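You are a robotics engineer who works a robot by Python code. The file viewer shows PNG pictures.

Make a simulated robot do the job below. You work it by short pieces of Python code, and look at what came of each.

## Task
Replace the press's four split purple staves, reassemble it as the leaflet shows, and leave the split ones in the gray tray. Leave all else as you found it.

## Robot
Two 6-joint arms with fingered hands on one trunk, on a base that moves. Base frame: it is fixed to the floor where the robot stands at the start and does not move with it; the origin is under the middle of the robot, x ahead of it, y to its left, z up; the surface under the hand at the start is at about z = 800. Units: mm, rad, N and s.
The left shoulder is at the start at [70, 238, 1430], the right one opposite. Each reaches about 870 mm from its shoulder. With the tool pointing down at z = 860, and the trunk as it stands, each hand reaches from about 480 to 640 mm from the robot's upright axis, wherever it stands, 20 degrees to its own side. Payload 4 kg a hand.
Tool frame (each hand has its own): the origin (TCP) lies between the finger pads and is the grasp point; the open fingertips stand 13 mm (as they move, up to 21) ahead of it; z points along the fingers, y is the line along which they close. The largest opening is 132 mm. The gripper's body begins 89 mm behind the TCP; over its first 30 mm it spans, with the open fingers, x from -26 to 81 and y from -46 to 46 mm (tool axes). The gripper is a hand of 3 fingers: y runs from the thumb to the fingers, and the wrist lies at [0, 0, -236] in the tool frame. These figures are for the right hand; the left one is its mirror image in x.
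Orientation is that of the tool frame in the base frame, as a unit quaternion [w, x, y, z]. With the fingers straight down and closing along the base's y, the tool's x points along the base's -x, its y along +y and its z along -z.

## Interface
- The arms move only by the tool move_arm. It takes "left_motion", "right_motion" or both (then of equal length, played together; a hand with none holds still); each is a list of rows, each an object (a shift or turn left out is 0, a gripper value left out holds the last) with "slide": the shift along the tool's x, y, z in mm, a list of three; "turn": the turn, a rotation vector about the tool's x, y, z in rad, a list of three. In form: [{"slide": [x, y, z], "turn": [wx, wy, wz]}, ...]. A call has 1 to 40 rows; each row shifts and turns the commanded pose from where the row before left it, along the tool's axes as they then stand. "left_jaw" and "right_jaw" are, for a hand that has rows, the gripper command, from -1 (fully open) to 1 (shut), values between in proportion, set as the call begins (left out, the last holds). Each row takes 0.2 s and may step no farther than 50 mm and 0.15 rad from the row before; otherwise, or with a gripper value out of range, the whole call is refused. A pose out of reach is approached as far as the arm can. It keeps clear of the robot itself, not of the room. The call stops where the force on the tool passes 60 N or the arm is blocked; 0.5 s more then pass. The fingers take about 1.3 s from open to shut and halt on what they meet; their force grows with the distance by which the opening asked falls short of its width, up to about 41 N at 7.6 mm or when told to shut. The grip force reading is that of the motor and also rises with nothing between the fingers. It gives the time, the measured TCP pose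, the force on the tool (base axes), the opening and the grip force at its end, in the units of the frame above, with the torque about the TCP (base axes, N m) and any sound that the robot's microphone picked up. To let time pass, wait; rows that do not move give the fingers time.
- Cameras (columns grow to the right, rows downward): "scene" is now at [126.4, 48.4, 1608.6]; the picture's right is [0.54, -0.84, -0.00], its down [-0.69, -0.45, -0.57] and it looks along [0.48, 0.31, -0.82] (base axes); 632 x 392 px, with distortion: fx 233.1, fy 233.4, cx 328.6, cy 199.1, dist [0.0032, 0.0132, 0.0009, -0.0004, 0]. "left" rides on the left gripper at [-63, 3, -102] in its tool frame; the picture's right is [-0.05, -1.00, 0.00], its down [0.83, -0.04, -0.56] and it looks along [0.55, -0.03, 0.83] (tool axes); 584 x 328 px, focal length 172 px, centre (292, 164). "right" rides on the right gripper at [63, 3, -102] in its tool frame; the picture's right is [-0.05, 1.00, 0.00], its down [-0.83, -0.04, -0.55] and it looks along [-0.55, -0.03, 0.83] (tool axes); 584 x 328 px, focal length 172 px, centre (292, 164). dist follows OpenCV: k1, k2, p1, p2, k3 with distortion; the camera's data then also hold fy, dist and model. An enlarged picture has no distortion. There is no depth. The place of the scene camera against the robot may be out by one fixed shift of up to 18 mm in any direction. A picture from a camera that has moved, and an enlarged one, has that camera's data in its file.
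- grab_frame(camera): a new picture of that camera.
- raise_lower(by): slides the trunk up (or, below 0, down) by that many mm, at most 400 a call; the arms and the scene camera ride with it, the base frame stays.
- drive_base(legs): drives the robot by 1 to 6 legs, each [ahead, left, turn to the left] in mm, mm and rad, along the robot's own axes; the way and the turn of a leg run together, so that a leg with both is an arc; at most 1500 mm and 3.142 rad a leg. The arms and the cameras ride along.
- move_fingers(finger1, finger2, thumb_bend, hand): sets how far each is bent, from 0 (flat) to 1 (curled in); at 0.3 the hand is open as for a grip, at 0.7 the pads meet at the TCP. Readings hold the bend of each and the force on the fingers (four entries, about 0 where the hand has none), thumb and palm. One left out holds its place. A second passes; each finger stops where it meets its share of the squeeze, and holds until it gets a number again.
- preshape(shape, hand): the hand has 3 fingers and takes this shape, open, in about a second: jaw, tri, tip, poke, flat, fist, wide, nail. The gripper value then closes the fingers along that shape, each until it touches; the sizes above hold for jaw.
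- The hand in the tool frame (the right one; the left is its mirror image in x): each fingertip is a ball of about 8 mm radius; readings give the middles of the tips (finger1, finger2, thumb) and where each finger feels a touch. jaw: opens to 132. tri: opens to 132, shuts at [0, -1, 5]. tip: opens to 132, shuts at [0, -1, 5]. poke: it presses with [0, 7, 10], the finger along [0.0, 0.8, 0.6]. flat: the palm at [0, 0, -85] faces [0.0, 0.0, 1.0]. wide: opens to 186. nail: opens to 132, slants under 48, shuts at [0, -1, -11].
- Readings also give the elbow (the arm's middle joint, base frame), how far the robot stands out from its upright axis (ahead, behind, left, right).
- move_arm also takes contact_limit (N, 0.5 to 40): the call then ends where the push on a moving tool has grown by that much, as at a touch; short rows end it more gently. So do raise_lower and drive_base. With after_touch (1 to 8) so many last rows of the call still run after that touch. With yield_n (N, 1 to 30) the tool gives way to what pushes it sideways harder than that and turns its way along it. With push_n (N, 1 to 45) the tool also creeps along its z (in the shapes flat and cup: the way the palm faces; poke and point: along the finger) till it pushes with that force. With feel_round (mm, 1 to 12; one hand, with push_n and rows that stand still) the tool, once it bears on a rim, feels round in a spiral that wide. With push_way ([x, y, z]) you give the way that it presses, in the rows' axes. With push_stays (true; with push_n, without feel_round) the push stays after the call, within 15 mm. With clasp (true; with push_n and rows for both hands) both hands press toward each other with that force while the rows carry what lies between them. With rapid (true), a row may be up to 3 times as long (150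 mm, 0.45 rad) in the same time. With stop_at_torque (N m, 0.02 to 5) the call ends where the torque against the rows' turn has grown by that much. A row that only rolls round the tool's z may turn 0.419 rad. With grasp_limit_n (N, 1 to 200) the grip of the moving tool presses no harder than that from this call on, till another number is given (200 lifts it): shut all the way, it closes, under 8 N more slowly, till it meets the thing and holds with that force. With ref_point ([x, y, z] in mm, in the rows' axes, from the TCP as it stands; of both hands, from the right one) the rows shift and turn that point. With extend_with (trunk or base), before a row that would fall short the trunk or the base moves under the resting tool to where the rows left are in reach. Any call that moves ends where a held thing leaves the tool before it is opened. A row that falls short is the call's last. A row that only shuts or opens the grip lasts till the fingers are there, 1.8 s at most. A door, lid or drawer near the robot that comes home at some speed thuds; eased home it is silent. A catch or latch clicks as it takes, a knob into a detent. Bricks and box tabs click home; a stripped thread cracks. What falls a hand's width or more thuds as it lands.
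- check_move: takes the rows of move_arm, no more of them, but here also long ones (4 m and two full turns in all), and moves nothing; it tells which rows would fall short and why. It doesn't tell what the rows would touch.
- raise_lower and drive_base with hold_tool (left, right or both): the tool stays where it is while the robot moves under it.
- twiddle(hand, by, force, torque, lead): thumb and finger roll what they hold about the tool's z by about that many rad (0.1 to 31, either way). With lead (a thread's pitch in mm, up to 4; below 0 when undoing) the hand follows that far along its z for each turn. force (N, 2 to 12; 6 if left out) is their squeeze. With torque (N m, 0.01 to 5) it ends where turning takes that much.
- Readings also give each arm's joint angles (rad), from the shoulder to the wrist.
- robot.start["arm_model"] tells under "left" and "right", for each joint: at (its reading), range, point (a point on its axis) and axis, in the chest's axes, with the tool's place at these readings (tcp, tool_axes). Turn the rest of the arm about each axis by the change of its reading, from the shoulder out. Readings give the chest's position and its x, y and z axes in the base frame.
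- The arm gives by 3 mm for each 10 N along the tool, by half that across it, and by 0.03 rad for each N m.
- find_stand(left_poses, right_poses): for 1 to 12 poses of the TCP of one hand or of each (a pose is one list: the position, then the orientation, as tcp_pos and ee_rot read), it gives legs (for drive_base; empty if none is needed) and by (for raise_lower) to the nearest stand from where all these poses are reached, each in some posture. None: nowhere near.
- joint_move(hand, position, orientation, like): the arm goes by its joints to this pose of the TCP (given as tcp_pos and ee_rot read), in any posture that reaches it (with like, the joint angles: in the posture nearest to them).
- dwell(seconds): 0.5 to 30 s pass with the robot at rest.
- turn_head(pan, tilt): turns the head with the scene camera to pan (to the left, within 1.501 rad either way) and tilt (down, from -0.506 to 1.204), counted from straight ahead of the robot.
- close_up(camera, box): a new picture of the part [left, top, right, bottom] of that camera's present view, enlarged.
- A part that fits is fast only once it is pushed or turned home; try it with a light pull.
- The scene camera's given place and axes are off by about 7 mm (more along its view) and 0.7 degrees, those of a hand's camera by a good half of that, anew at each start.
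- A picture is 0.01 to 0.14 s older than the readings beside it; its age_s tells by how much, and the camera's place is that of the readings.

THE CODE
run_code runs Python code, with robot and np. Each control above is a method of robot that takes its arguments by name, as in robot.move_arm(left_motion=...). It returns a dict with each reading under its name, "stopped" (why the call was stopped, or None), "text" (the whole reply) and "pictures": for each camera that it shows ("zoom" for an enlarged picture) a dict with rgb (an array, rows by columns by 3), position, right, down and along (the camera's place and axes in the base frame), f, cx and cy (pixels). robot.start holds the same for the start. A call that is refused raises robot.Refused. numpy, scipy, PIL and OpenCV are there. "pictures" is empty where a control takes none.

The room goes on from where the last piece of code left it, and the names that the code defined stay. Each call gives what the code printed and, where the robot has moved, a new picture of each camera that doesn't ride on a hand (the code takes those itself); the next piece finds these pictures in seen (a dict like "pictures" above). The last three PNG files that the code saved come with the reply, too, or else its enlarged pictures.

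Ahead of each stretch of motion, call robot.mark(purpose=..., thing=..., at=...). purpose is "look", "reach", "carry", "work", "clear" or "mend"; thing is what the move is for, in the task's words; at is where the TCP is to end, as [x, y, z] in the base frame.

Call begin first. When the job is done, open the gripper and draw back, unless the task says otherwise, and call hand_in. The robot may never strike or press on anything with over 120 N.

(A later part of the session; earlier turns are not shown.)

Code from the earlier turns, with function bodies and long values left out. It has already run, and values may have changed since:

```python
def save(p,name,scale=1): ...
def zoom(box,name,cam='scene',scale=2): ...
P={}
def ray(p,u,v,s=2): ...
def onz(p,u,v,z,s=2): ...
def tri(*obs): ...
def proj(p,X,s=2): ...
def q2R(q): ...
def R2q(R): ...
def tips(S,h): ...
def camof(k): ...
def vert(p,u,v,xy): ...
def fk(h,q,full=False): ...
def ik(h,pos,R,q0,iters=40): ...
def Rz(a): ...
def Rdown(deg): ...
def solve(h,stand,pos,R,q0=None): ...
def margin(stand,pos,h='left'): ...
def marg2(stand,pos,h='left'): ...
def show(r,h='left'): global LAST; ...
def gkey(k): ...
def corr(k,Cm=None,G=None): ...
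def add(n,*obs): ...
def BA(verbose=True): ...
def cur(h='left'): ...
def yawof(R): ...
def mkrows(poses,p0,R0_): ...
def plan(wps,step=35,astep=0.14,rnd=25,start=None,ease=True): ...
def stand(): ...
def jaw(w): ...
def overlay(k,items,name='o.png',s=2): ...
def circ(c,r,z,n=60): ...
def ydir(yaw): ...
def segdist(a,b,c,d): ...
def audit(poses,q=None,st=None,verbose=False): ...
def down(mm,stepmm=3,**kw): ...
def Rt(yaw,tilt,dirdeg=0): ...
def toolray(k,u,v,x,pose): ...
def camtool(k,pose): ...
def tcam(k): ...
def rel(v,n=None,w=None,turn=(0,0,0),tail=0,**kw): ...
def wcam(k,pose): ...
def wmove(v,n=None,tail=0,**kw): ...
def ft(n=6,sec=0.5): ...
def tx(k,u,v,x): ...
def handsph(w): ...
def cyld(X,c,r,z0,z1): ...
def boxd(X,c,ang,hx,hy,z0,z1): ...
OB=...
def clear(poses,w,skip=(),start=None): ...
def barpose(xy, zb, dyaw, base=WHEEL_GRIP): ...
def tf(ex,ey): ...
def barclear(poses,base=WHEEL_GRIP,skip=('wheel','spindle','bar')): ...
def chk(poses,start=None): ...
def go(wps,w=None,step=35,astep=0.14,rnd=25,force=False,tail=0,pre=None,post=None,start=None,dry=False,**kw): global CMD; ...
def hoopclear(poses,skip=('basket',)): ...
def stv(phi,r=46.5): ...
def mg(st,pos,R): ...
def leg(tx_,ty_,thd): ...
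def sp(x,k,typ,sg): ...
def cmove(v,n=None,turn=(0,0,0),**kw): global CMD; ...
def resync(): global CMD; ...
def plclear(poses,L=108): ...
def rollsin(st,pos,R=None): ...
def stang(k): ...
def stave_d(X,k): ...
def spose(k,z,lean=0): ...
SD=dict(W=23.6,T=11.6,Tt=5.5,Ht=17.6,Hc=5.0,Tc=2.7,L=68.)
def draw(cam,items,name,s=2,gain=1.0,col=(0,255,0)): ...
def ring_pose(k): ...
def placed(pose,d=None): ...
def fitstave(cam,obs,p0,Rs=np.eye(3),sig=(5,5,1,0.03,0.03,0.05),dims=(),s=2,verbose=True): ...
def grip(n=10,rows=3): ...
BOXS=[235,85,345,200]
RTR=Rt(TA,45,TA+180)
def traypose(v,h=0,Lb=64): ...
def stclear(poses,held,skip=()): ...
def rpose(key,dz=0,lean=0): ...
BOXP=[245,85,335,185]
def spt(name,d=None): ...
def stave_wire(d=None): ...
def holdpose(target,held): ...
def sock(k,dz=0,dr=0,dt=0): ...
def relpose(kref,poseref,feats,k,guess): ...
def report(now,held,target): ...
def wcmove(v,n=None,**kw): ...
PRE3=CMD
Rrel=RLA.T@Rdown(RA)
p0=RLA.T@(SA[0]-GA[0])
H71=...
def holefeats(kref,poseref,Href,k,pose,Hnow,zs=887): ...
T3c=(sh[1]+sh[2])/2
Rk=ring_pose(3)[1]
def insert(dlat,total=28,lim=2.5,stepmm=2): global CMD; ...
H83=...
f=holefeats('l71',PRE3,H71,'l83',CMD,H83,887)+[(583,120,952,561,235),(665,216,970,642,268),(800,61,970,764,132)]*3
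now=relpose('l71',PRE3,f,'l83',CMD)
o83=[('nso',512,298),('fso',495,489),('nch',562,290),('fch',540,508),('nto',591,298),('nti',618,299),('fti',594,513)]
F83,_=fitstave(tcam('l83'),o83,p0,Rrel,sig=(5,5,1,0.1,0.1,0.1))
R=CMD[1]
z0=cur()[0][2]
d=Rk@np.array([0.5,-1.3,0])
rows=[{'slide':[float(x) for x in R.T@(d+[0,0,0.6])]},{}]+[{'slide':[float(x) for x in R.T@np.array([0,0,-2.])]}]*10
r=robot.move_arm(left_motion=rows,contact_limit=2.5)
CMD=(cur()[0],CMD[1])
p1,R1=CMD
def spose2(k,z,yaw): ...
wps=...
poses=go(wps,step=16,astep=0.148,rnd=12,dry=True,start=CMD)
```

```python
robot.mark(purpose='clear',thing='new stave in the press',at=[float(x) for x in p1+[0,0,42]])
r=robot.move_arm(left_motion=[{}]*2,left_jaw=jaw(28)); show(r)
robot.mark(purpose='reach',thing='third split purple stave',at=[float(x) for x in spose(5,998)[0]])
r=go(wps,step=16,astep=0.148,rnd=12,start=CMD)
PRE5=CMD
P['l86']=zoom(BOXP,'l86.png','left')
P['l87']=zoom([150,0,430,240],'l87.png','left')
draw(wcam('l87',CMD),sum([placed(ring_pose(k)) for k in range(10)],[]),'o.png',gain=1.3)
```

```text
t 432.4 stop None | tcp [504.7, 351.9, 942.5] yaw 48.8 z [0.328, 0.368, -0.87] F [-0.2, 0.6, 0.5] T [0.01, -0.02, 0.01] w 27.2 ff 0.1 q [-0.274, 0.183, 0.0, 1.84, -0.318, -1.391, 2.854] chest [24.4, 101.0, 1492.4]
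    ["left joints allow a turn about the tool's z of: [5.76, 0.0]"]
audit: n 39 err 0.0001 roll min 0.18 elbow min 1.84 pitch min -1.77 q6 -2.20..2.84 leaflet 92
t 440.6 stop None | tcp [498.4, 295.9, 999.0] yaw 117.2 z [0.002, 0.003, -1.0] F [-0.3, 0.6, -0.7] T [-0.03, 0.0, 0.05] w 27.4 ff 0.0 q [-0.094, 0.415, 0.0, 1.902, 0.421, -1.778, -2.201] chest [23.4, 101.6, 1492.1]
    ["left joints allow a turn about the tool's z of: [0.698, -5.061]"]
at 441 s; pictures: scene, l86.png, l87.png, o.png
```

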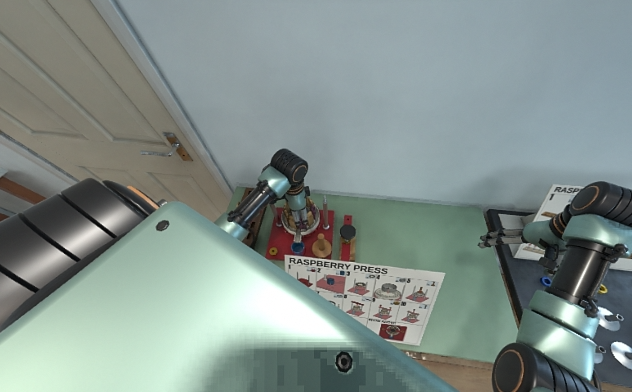

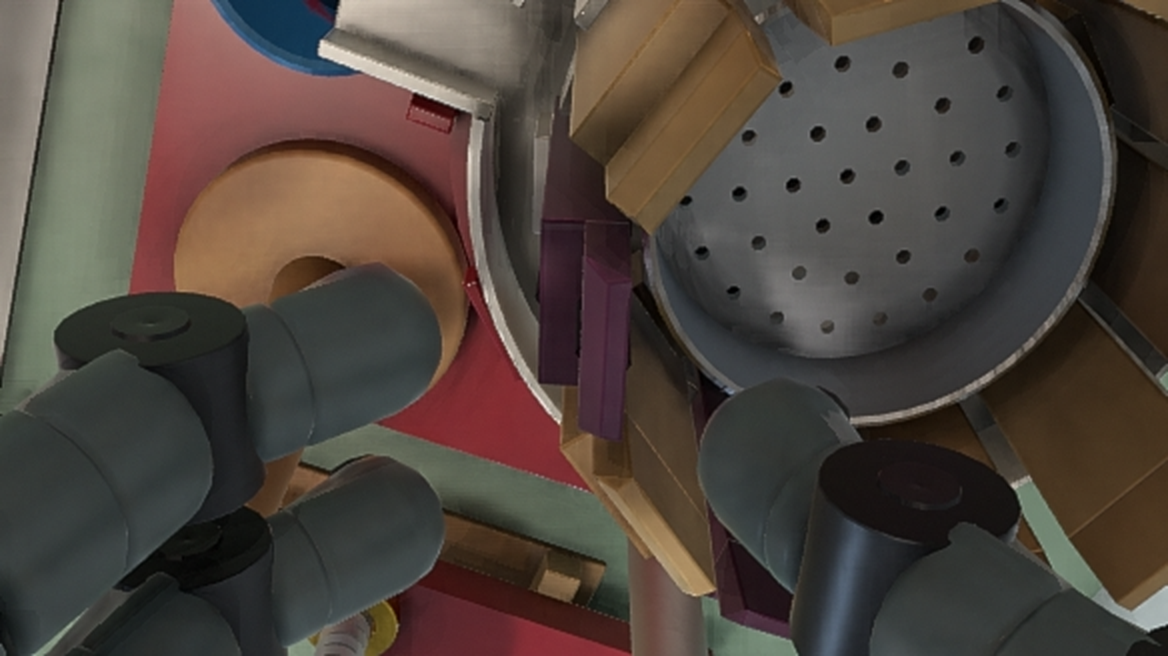

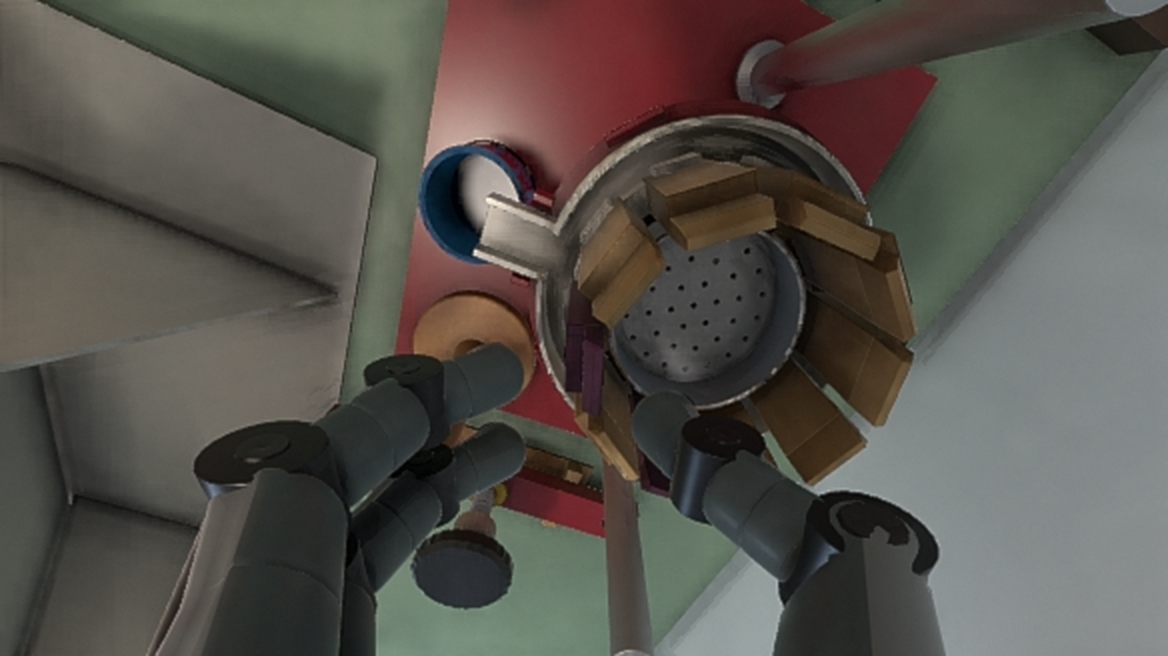

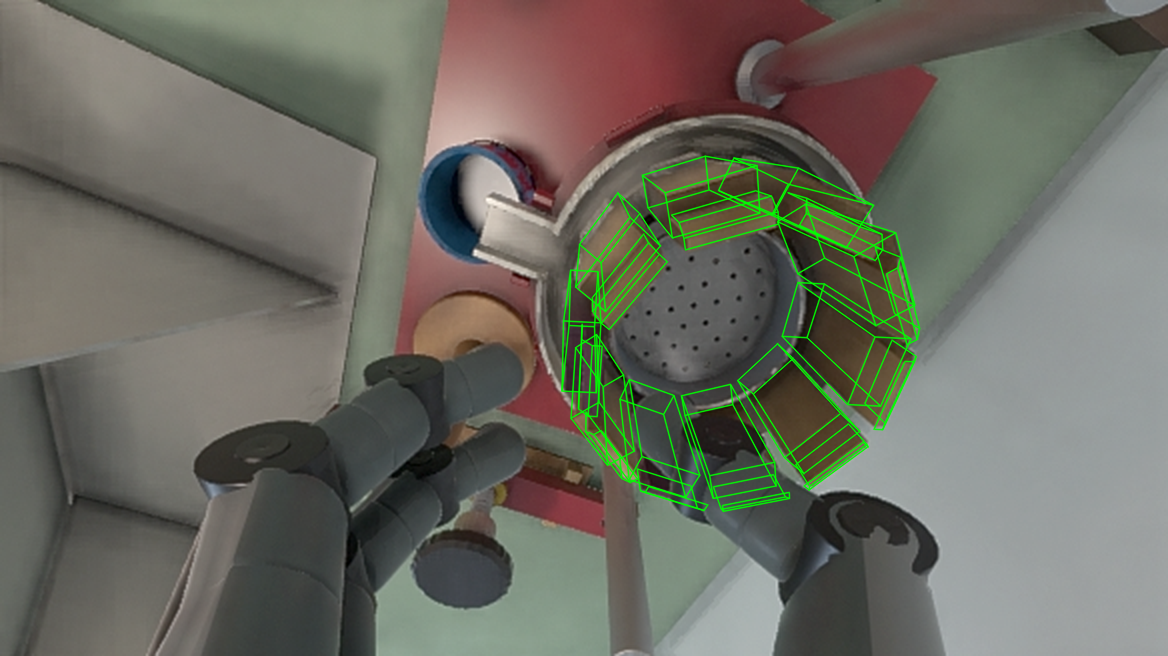

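```python
SD['Wt']=22.5
def spt(name,d=None):
    d=d or SD; T=d['T']/2; sx={'n':-1,'f':1}[name[0]]; W=(d['W'] if name[1:] in('so','si','bo','bi','st','ch') else d['Wt'])/2
    y,z={'so':(T,0),'si':(-T,0),'st':(-T+d['Tt'],0),'ch':(-T+d['Tt'],-d['Ht']+d['Hc']),'to':(-T+d['Tc'],-d['Ht']),'ti':(-T,-d['Ht']),'bo':(T,d['L']),'bi':(-T,d['L'])}[name[1:]]
    return np.array([sx*W,y,z])
o86=[('nso',543,220),('nst',585,222),('nsi',630,223),('fso',539,383),('nto',608,284),('nti',631,284),('fto',600,437),('fti',622,439),('fch',578,428),('nch',583,259)]
S5,_=fitstave(tcam('l86'),o86,np.array([0,0,47.]))
print('refit 3'); fitstave(tcam('l81'),[('nso',481,186),('fso',445,567),('nch',580,176),('fch',535,604),('nto',631,196),('nti',690,196),('fti',643,609)],p0,Rrel,sig=(5,5,1,0.1,0.1,0.1))
d=S5[0]-np.array([0,0.4,-4]); print(d)
robot.mark(purpose='reach',thing='third split purple stave',at=[float(x) for x in CMD[0]+CMD[1]@d])
r=cmove(d,n=4)
P['l88']=zoom(BOXS,'l88.png','left')
draw(tcam('l88'),placed((np.array([0,0.4,-4]),np.eye(3))),'o.png',gain=1.6)
```

```text
stave at [ 1.85 -1.43 49.3 ] rot deg [ 0.46 -0.82 -0.69] {} rms px 0.9
refit 3
stave at [-6.14 -1.17 -6.42] rot deg [0.1  0.41 3.22] {} rms px 2.1
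[ 1.85 -1.83 53.3 ]
t 441.9 stop None | tcp [500.9, 292.8, 944.0] yaw 117.2 z [0.001, 0.002, -1.0] F [-0.2, -0.4, 0.8] T [0.02, 0.01, 0.03] w 27.4 ff 0.1 q [-0.091, 0.34, 0.0, 1.74, 0.337, -1.639, -2.276] chest [23.5, 101.5, 1492.1]
    ["left joints allow a turn about the tool's z of: [0.698, -5.236]"]
at 442 s; pictures: scene, l88.png, o.png
```

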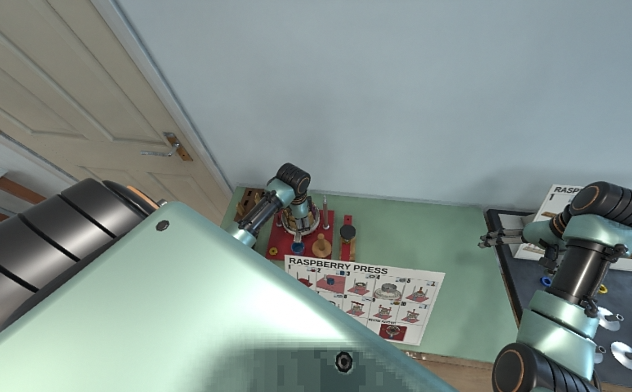

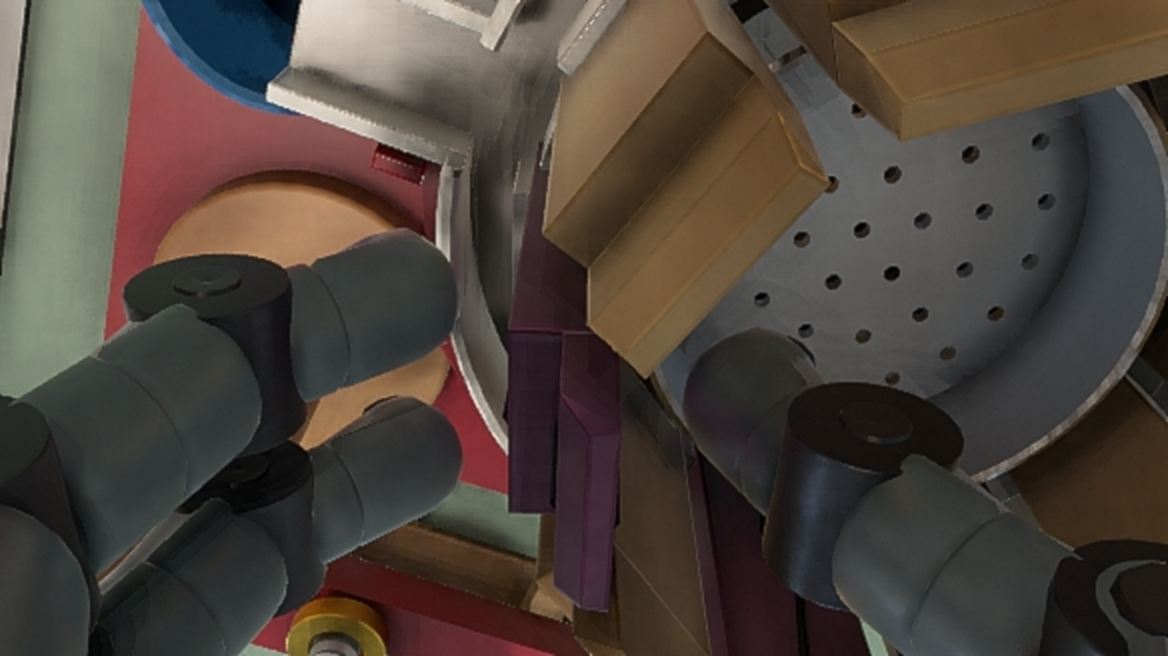

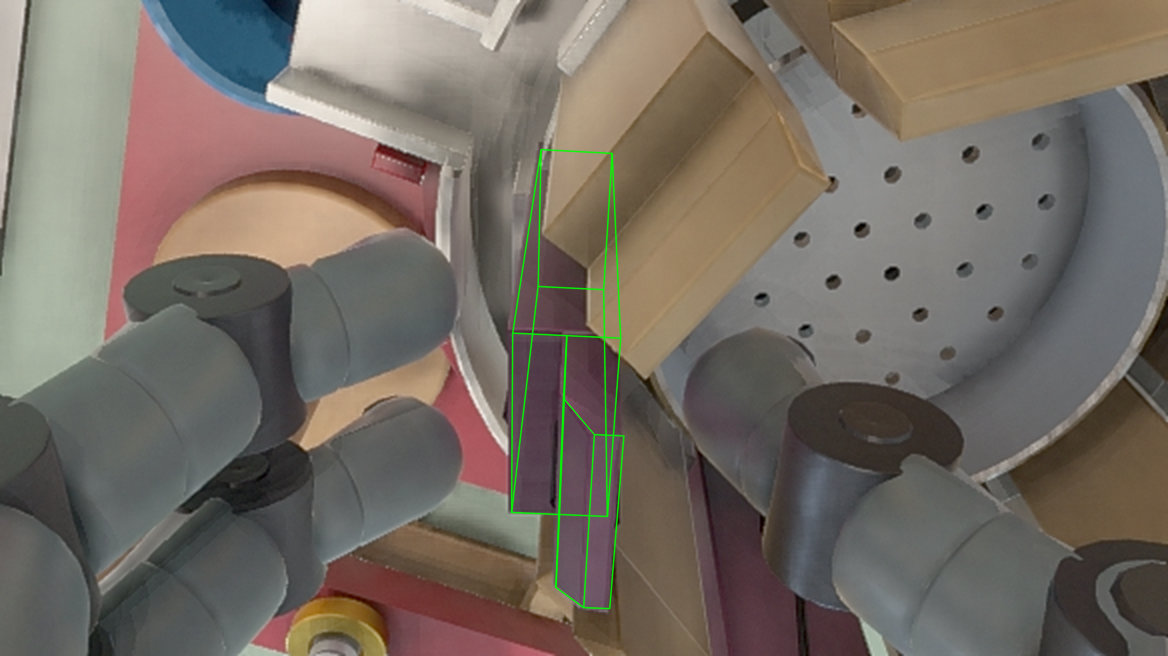

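```python
o88=[('nso',510,330),('nst',562,333),('fso',509,512),('nto',590,435),('nti',618,434),('fto',580,608),('fti',607,610),('fch',554,587),('nch',560,396)]
S5b,_=fitstave(tcam('l88'),o88,np.array([0,0.4,-4.])); POSE88=CMD
r=grip(12,rows=2)
robot.mark(purpose='work',thing='third split purple stave',at=[float(x) for x in CMD[0]+[0,0,22]])
r=cmove((0,0,-22),n=4,contact_limit=8); print(r['left_fingertips'],r['left_touch'],r['left_finger forces'])
P['l89']=zoom(BOXS,'l89.png','left')
OB.pop('st5',None)
H5=(np.array([0,0,-4.]),np.eye(3))
RTR2=RTR@Rz(np.pi)
def traypose2(v,h,Lb): return traypose(v,h,Lb)[0],RTR2
wps=[(CMD[0]+[-8,-4,24],CMD[1]),([455,310,990],Rt(-232,4,187)),([390,400,955],Rt(-205,20,187)),([310,480,910],Rt(-182,38,187)),traypose2(20,9,69)]
poses=go(wps,step=30,astep=0.13,rnd=25,dry=True,start=CMD)
clear(poses,[8],start=CMD); stclear([CMD]+poses,H5)
for p,R in poses: print(p,round(yawof(R),1),np.round(rollsin(stand(),p,R),2))
```

```text
stave at [-0.69  0.7  -4.78] rot deg [ 0.4 -0.2 -0.3] {} rms px 0.9
t 443.3 stop None | tcp [500.7, 293.1, 943.9] yaw 117.3 z [-0.003, -0.001, -1.0] F [0.5, 0.5, -0.2] T [0.03, 0.05, 0.0] w 7.6 ff 11.8 q [-0.091, 0.34, 0.0, 1.74, 0.337, -1.639, -2.276] chest [23.5, 101.6, 1492.1]
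    ["left joints allow a turn about the tool's z of: [0.698, -5.236]"]
tips [[-11.4, 10.7, 5.0], [12.2, 11.8, 5.5], [0.1, -12.4, 4.5]] touch [[-11.6, 5.7, 6.1], [10.8, 6.0, 4.9], [-0.5, -6.4, 3.6]] ff [6.0, 5.4, 0.0, 0.0, 10.8, 0.0] mean [-0.16, -0.03, 0.0]
t 444.5 stop None | tcp [499.2, 294.3, 965.8] yaw 117.3 z [0.001, 0.002, -1.0] F [-0.3, -0.6, 0.7] T [0.01, 0.02, 0.03] w 7.7 ff 11.7 q [-0.093, 0.37, 0.0, 1.806, 0.368, -1.695, -2.248] chest [23.4, 101.7, 1492.1]
    ["left joints allow a turn about the tool's z of: [0.698, -5.236]"]
[[-11.4, 10.7, 5.0], [12.0, 12.2, 5.2], [0.1, -12.4, 4.5]] [[-11.3, 6.5, 5.2], [11.1, 5.9, 5.3], [-0.7, -6.5, 3.9]] [5.9, 5.4, 0.0, 0.0, 11.3, 0.1]
audit: n 15 err 0.0000 roll min 0.37 elbow min 1.14 pitch min -1.77 q6 -2.23..-1.45 leaflet 126
clear: {'st4': (8.1, 1), 'st6': (7.3, 0), 'st7': (28.9, 0), 'st3': (29.4, 2)}
stave clear {'pan': (6.1, 0), 'st4': (6.7, 1), 'st6': (3.4, 0), 'sieve': (3.8, 0)}
[495.71 290.5  980.39] 117.5 [  0.36 432.41]
[477.66 297.1  990.42] 121.6 [  0.41 417.  ]
[454.2  313.77 987.87] 127.0 [  0.48 407.47]
[442.96 326.67 983.52] 133.2 [  0.51 413.71]
[427.88 347.56 975.39] 139.7 [  0.57 422.65]
[412.79 368.44 967.27] 146.3 [  0.62 433.4 ]
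[397.43 389.37 958.98] 153.1 [  0.67 445.9 ]
[380.08 409.7  949.4 ] 159.5 [  0.69 460.46]
[360.94 429.06 938.65] 165.3 [  0.69 476.91]
[341.71 448.29 927.84] 170.9 [  0.69 495.08]
[323.15 466.74 917.38] 176.4 [  0.68 515.05]
[304.44 481.17 906.21] -179.2 [  0.67 532.47]
[281.71 492.42 891.68] -176.6 [  0.65 544.83]
[258.66 502.54 876.75] -173.8 [  0.63 559.39]
[247.13 507.6  869.29] -172.5 [  0.62 567.21]
at 445 s; pictures: scene, l89.png
```

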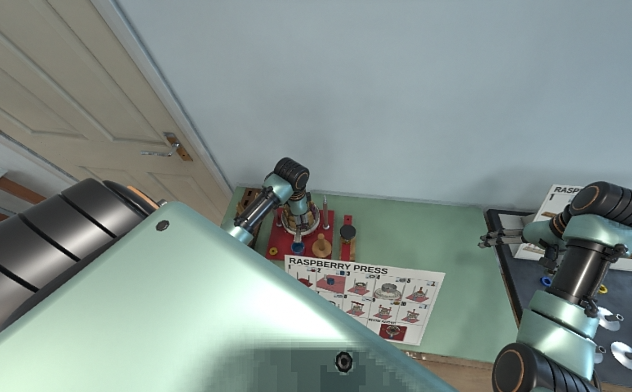

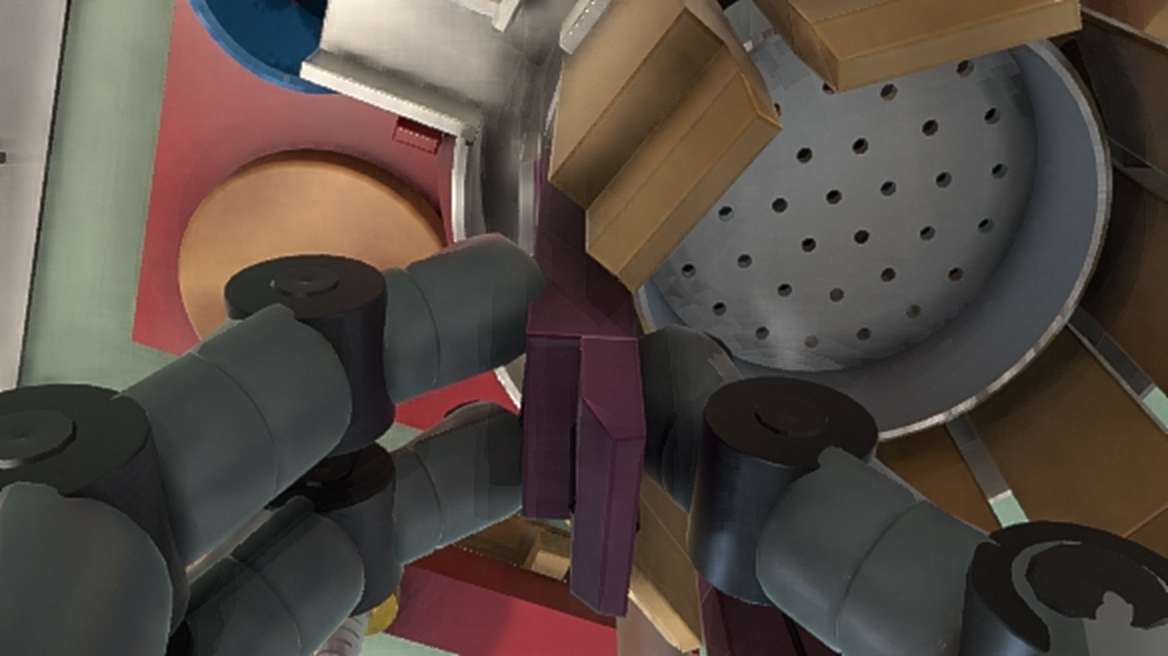

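```python
wps=[(CMD[0]+[-12,-6,22],CMD[1]),([450,305,990],Rt(-232,4,187)),([390,400,955],Rt(-205,20,187)),([310,480,910],Rt(-182,38,187)),traypose2(20,8,69)]
robot.mark(purpose='carry',thing='third split purple stave',at=[float(x) for x in wps[-1][0]-[0,0,9]])
r=go(wps,step=30,astep=0.13,rnd=25,start=CMD)
P['l90']=zoom([150,40,430,240],'l90.png','left')
```

```text
audit: n 15 err 0.0000 roll min 0.37 elbow min 1.14 pitch min -1.77 q6 -2.23..-1.45 leaflet 121
t 448.0 stop None | tcp [245.9, 508.8, 867.4] yaw -172.4 z [-0.7, -0.093, -0.708] F [0.0, -0.6, 0.0] T [0.0, 0.05, 0.01] w 7.7 ff 12.0 q [-0.349, 0.667, 0.0, 1.152, 0.925, -1.688, -1.461] chest [22.7, 102.7, 1492.2]
    ["left joints allow a turn about the tool's z of: [1.396, -4.363]"]
at 448 s; pictures: scene, l90.png
```

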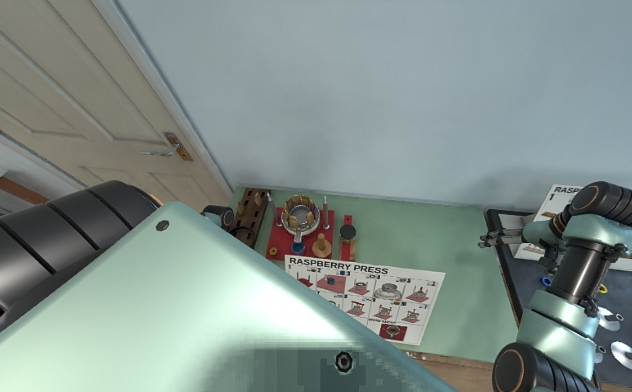

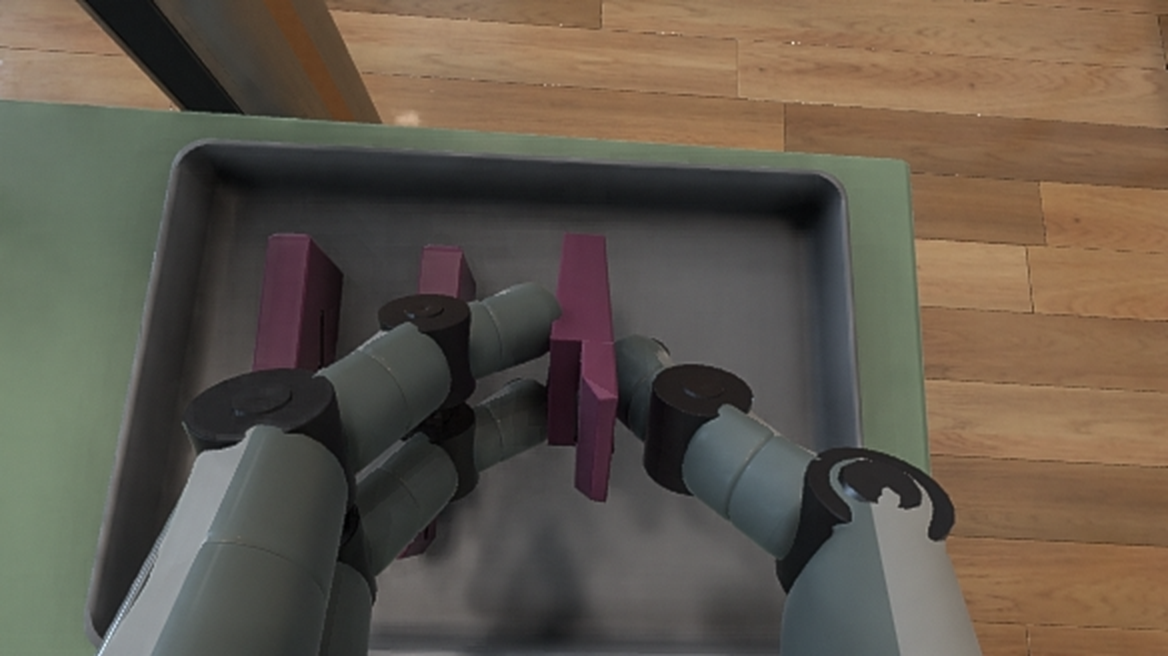

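```python
r=down(16,2,contact_limit=1.8)
CMD=(cur()[0],CMD[1])
robot.mark(purpose='clear',thing='third split purple stave',at=[float(x) for x in CMD[0]])
r=robot.move_arm(left_motion=[{}]*3,left_jaw=jaw(28)); show(r)
P['l91']=zoom([150,40,430,240],'l91.png','left')
for key in 'cf':
    for dz in (-4,20,42,60):
        p,R=rpose(key,dz); print(key,dz,np.round(rollsin(stand(),p,R),2),end=' '); audit([(p,R)],q=np.array([0,0.7,0,1.0,0.7,-1,1.5]))
```

```text
t 450.0 stop stopped in row 8 (left hand): the force on the tool changed by as much as was asked; the commanded pose now lies on the row's line, as far along as the tool got | tcp [247.4, 510.4, 855.8] yaw -172.4 z [-0.7, -0.093, -0.708] F [1.2, -0.1, 0.5] T [0.01, 0.02, 0.0] w 7.5 ff 12.4 q [-0.312, 0.642, 0.0, 1.086, 0.888, -1.672, -1.496] chest [22.4, 102.7, 1492.2]
    ["left joints allow a turn about the tool's z of: [1.396, -4.363]", "stopped in row 8 (left hand): the force on the tool changed by as much as was asked; the commanded pose now lies on the row's line, as far along as the tool got"]
t 451.6 stop None | tcp [247.5, 510.3, 855.6] yaw -172.4 z [-0.7, -0.093, -0.708] F [-0.3, -0.1, -0.8] T [0.02, 0.0, 0.01] w 26.6 ff 0.1 q [-0.312, 0.642, 0.0, 1.086, 0.888, -1.67, -1.496] chest [22.6, 102.6, 1492.2]
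    ["left joints allow a turn about the tool's z of: [1.396, -4.363]"]
c -4 [  0.68 608.33] audit: n 1 err 0.0000 roll min 0.75 elbow min 0.81 pitch min -1.11 q6 1.47..1.47 leaflet 290
c 20 [  0.72 593.26] audit: n 1 err 0.0000 roll min 0.81 elbow min 0.95 pitch min -1.16 q6 1.55..1.55 leaflet 309
c 42 [  0.76 579.97] audit: n 1 err 0.0000 roll min 0.87 elbow min 1.05 pitch min -1.19 q6 1.61..1.61 leaflet 326
c 60 [  0.79 569.51] audit: n 1 err 0.0000 roll min 0.92 elbow min 1.13 pitch min -1.21 q6 1.65..1.65 leaflet 340
f -4 [  0.59 624.27] audit: n 1 err 0.0000 roll min 0.63 elbow min 0.62 pitch min -1.13 q6 1.47..1.47 leaflet 248
f 20 [  0.62 609.6 ] audit: n 1 err 0.0000 roll min 0.67 elbow min 0.80 pitch min -1.22 q6 1.54..1.54 leaflet 260
f 42 [  0.65 596.68] audit: n 1 err 0.0000 roll min 0.71 elbow min 0.92 pitch min -1.28 q6 1.60..1.60 leaflet 274
f 60 [  0.68 586.51] audit: n 1 err 0.0000 roll min 0.75 elbow min 1.00 pitch min -1.32 q6 1.64..1.64 leaflet 285
at 452 s; pictures: scene, l91.png
```

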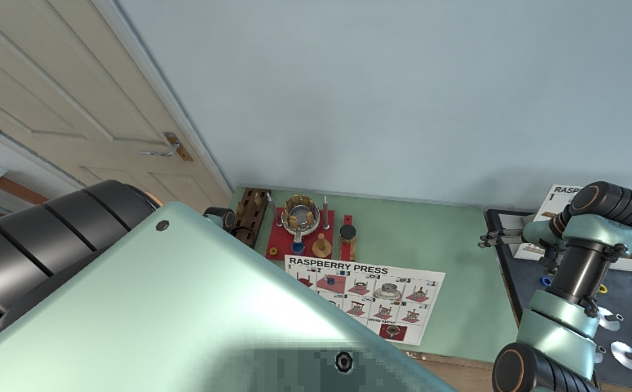

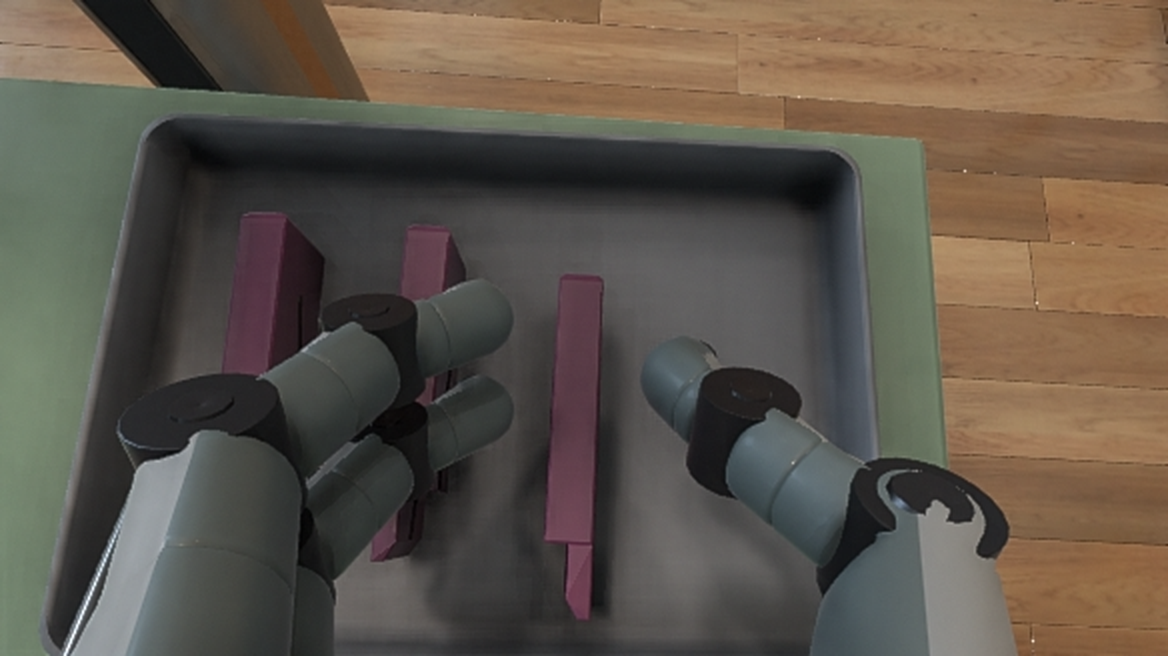

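```python
p1,R1=CMD
wps=[([300,515,880],Rt(-140,34,187)),([380,530,897],Rt(-90,20,187)),([460,555,915],Rt(-40,8,187)),rpose('c',46)]
poses=go(wps,step=30,astep=0.148,rnd=30,dry=True,start=CMD)
clear(poses,[28],start=CMD); print([round(rollsin(stand(),p,R)[0],2) for p,R in poses])
robot.mark(purpose='reach',thing='spare stave in the rack',at=[float(x) for x in wps[-1][0]])
assert max(rollsin(stand(),p,R)[0] for p,R in poses)<0.9
r=go(wps,step=30,astep=0.148,rnd=30,start=CMD)
P['l92']=zoom(BOXP,'l92.png','left')
draw(tcam('l92'),placed((np.array([0,1.2,42]),np.eye(3))),'o.png',gain=1.5)
```

```text
audit: n 23 err 0.0000 roll min 0.65 elbow min 1.07 pitch min -1.66 q6 -1.43..1.62 leaflet 252
clear: {'hoop': (29.0, 7), 'rack_c': (11.5, 19)}
[0.61, 0.63, 0.66, 0.68, 0.69, 0.71, 0.73, 0.74, 0.75, 0.76, 0.77, 0.78, 0.79, 0.8, 0.81, 0.81, 0.81, 0.8, 0.8, 0.79, 0.78, 0.77, 0.77]
audit: n 23 err 0.0000 roll min 0.65 elbow min 1.07 pitch min -1.66 q6 -1.43..1.62 leaflet 252
t 456.7 stop None | tcp [540.2, 578.0, 919.2] yaw 7.0 z [-0.002, -0.004, -1.0] F [0.7, 0.1, 0.3] T [-0.01, 0.0, 0.03] w 26.7 ff 0.0 q [-0.105, 0.894, 0.0, 1.108, 0.99, -1.189, 1.641] chest [24.4, 102.9, 1491.6]
    ["left joints allow a turn about the tool's z of: [4.538, -1.222]"]
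at 457 s; pictures: scene, l92.png, o.png
```

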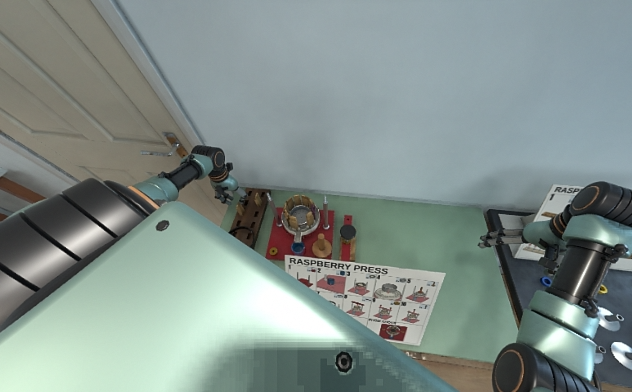

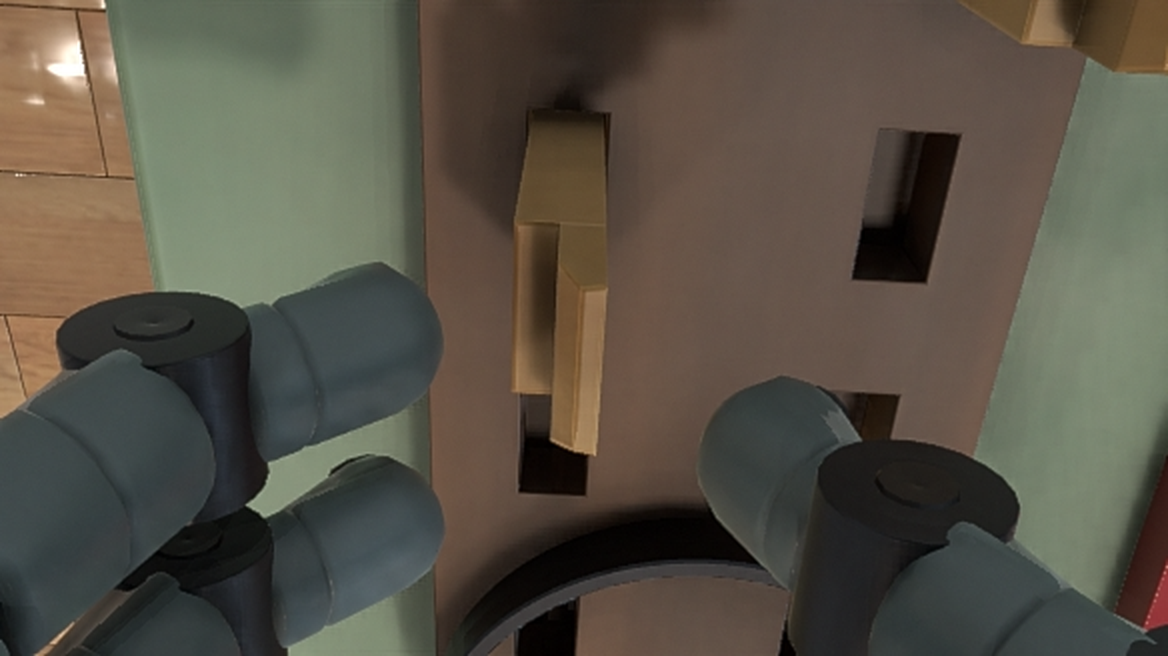

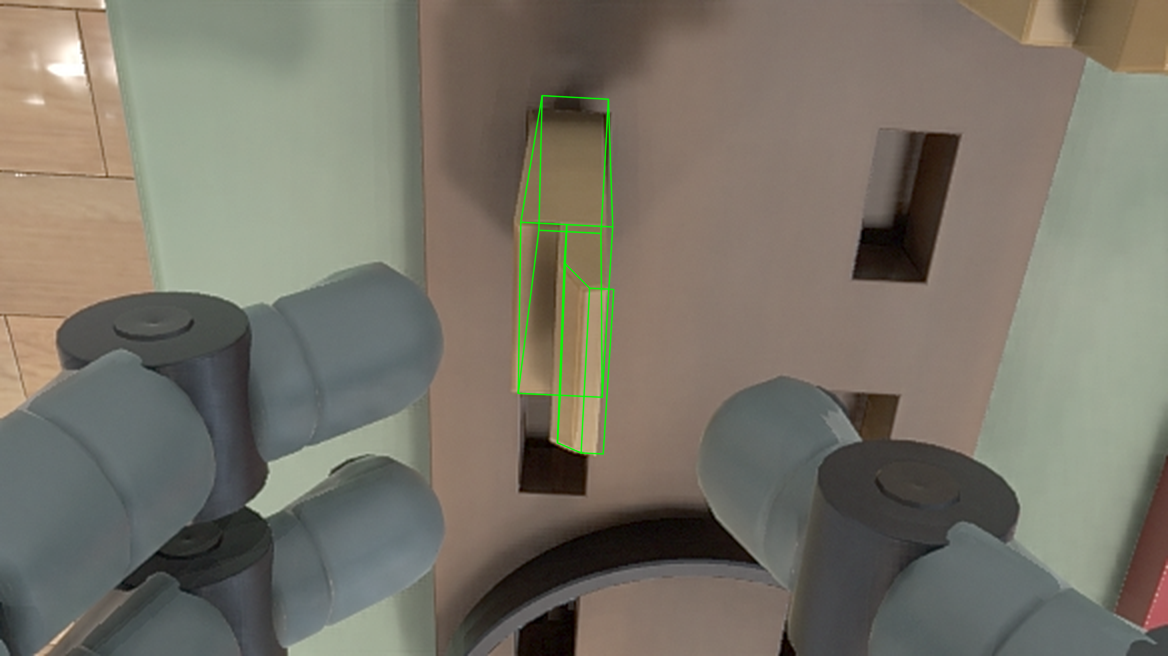

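```python
o92=[('nso',515,222),('nst',560,224),('nsi',606,225),('fso',512,391),('nto',583,287),('nti',607,287),('fto',575,453),('fti',597,455),('fch',551,440),('nch',558,264)]
SC,_=fitstave(tcam('l92'),o92,np.array([0,1.2,42.]))
d=SC[0]-np.array([0,-0.2,-4]); print(d)
robot.mark(purpose='reach',thing='spare stave in the rack',at=[float(x) for x in CMD[0]+CMD[1]@d])
r=cmove(d,n=4)
P['l93']=zoom(BOXS,'l93.png','left')
draw(tcam('l93'),placed((np.array([0,-0.2,-4]),np.eye(3))),'o.png',gain=1.4)
```

```text
stave at [-0.1   2.06 42.06] rot deg [-0.19 -0.26  0.07] {} rms px 1.0
[-0.1   2.26 46.06]
t 458.2 stop None | tcp [542.2, 580.4, 871.6] yaw 6.8 z [-0.002, -0.002, -1.0] F [-0.2, -0.6, 0.0] T [-0.01, 0.02, 0.01] w 26.7 ff 0.0 q [0.044, 0.775, 0.0, 0.853, 0.89, -1.119, 1.487] chest [24.4, 102.9, 1491.6]
    ["left joints allow a turn about the tool's z of: [4.363, -1.396]"]
at 458 s; pictures: scene, l93.png, o.png
```

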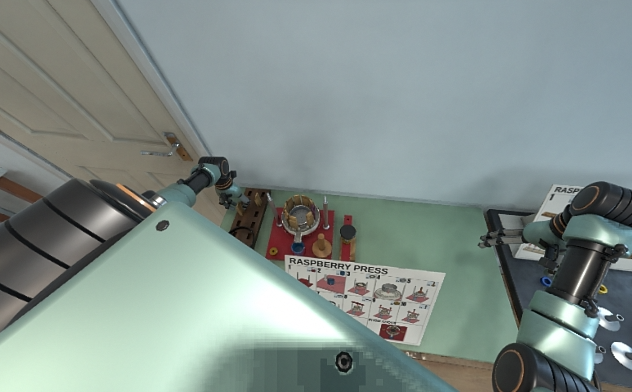

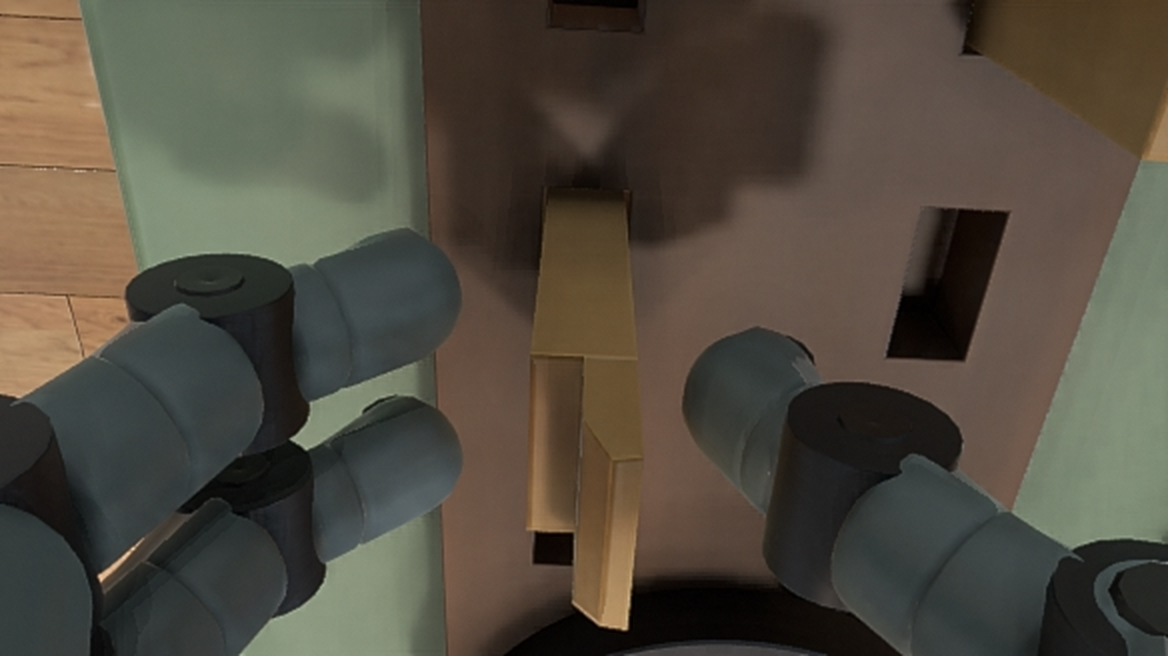

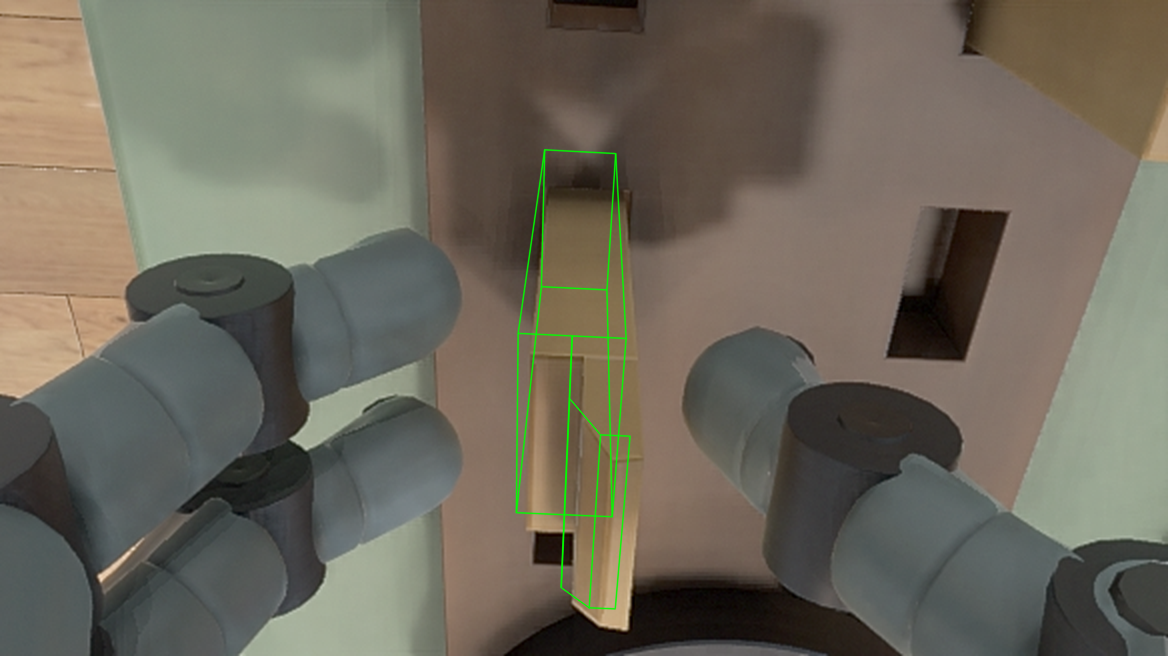

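```python
o93=[('nso',531,354),('nst',583,357),('nsi',637,358),('fso',527,529),('nto',612,460),('nti',641,459),('fto',602,628),('fti',627,630),('fch',572,604),('nch',582,420)]
SCb,_=fitstave(tcam('l93'),o93,np.array([0,-0.2,-4.]))
d=np.array([SCb[0][0]*0.85,(SCb[0][1]+0.8)*0.8,0]); print(d)
r=cmove(d,n=1,tail=2,left_jaw=1,grasp_limit_n=12); print(r['left_fingertips'],r['left_finger forces'],r.get('left_mean force'))
robot.mark(purpose='carry',thing='spare stave',at=[float(x) for x in CMD[0]+[0,0,26]])
r=wcmove((0,0,26),n=4,contact_limit=8); print(r['left_fingertips'],r['left_touch'],r['left_finger forces'])
P['l94']=zoom(BOXS,'l94.png','left')
```

```text
stave at [ 2.04 -1.63 -4.74] rot deg [ 0.34 -0.33 -0.26] {} rms px 1.0
[ 1.73 -0.66  0.  ]
t 459.2 stop None | tcp [541.6, 579.9, 874.0] yaw 6.8 z [-0.002, -0.0, -1.0] F [0.1, 0.8, 0.7] T [0.02, 0.01, 0.0] w 4.4 ff 9.0 q [0.031, 0.778, 0.0, 0.873, 0.894, -1.121, 1.497] chest [24.2, 102.7, 1491.6]
    ["left joints allow a turn about the tool's z of: [4.363, -1.396]"]
[[-12.5, 11.7, 5.8], [12.4, 12.3, 5.9], [0.0, -15.1, 5.2]] [0.9, 1.4, 0.0, 0.1, 2.2, 0.0] [-0.35, 0.4, 0.91]
t 460.6 stop None | tcp [539.0, 579.6, 898.8] yaw 6.8 z [-0.002, -0.0, -1.0] F [0.5, -0.3, 0.2] T [-0.01, -0.01, 0.02] w 7.9 ff 11.7 q [-0.054, 0.841, 0.0, 1.016, 0.946, -1.162, 1.581] chest [24.3, 103.0, 1491.6]
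    ["left joints allow a turn about the tool's z of: [4.538, -1.396]"]
[[-12.3, 11.4, 4.5], [11.4, 12.2, 5.2], [0.4, -12.5, 4.6]] [[-10.9, 5.3, 5.8], [11.7, 6.4, 5.5], [0.1, -6.8, 4.7]] [6.1, 5.5, 0.0, 0.1, 11.6, 0.0]
at 461 s; pictures: scene, l94.png
```

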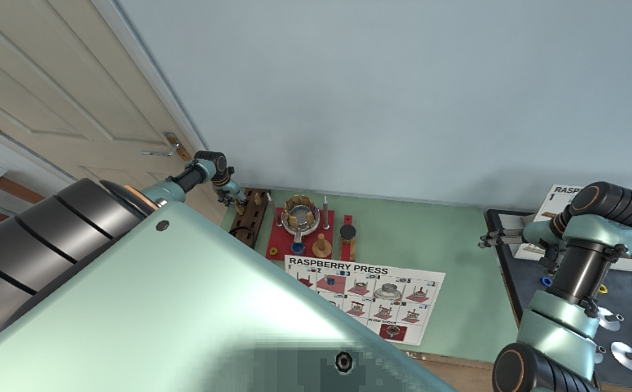

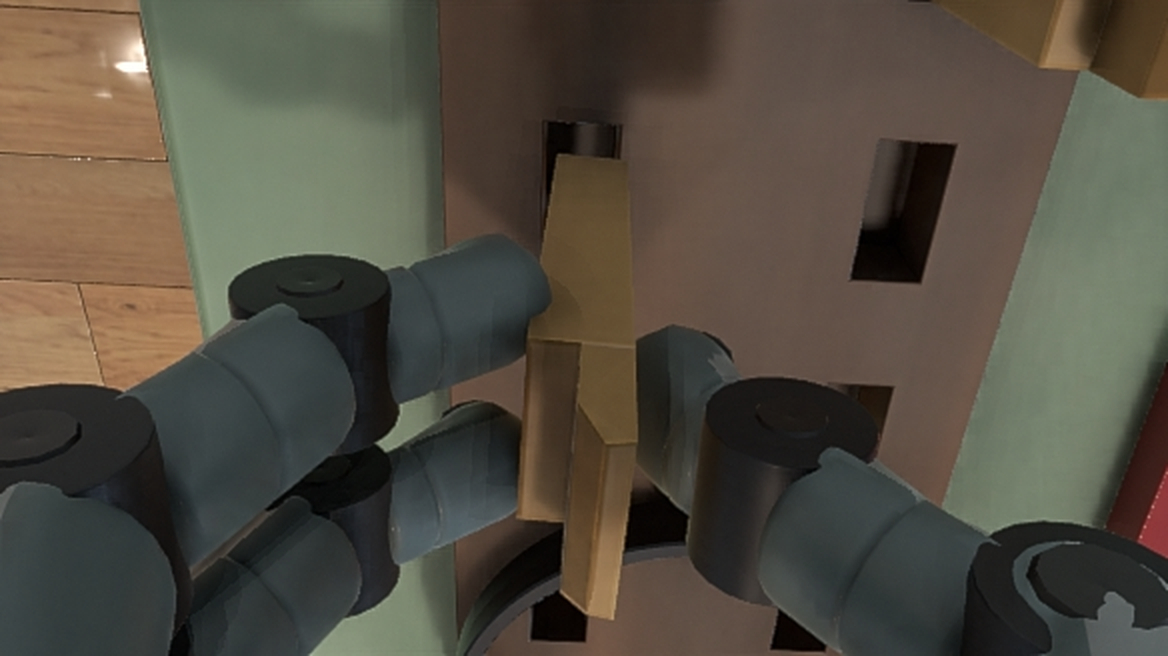

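```python
o94=[('nbo',556,154),('nbi',627,159),('nso',528,339),('nst',581,343),('nsi',635,346),('fso',517,518),('nch',579,404),('nto',607,443),('nti',636,443),('fch',561,592),('fto',587,615),('fti',614,618)]
HELD5,_=fitstave(tcam('l94'),o94,np.array([0,-0.8,-4.]),sig=(5,5,2,0.1,0.1,0.1))
draw(tcam('l94'),placed(HELD5),'o.png',gain=1.3)
OB.pop('rack_c',None)
a=holdpose(sock(5,36,40),HELD5); b=holdpose(sock(5,32,0),HELD5); c=holdpose(sock(5,23,0),HELD5)
print(a[0],b[0],c[0],yawof(c[1]))
wps=[([505,545,922],-25),([440,470,940],-90),([425,385,965],-160),([440,315,982],-215),a,b,c]
poses=go(wps,step=25,astep=0.148,rnd=25,dry=True,start=CMD)
clear(poses,[8],start=CMD); stclear([CMD]+poses,HELD5)
print([round(rollsin(stand(),p,R)[0],2) for p,R in poses])
```

```text
stave at [ 0.45 -0.77 -4.5 ] rot deg [0.82 0.16 1.98] {} rms px 1.0
[461.88 275.29 983.51] [497.36 293.76 979.51] [497.36 293.76 970.51] 119.48210968714913
audit: n 32 err 0.0000 roll min 0.34 elbow min 1.05 pitch min -1.77 q6 -2.21..1.53 leaflet 113
clear: {'postL': (24.1, 8), 'st4': (8.0, 31), 'st6': (9.7, 31), 'st3': (29.6, 31)}
stave clear {'pan': (7.0, 31), 'st4': (5.1, 31), 'st6': (5.1, 31), 'sieve': (3.8, 31)}
[0.75, 0.77, 0.79, 0.81, 0.82, 0.82, 0.83, 0.84, 0.84, 0.85, 0.85, 0.85, 0.84, 0.83, 0.82, 0.81, 0.79, 0.77, 0.75, 0.73, 0.7, 0.66, 0.63, 0.59, 0.55, 0.52, 0.47, 0.4, 0.35, 0.33, 0.37, 0.36]
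at 461 s; pictures: scene, o.png
```

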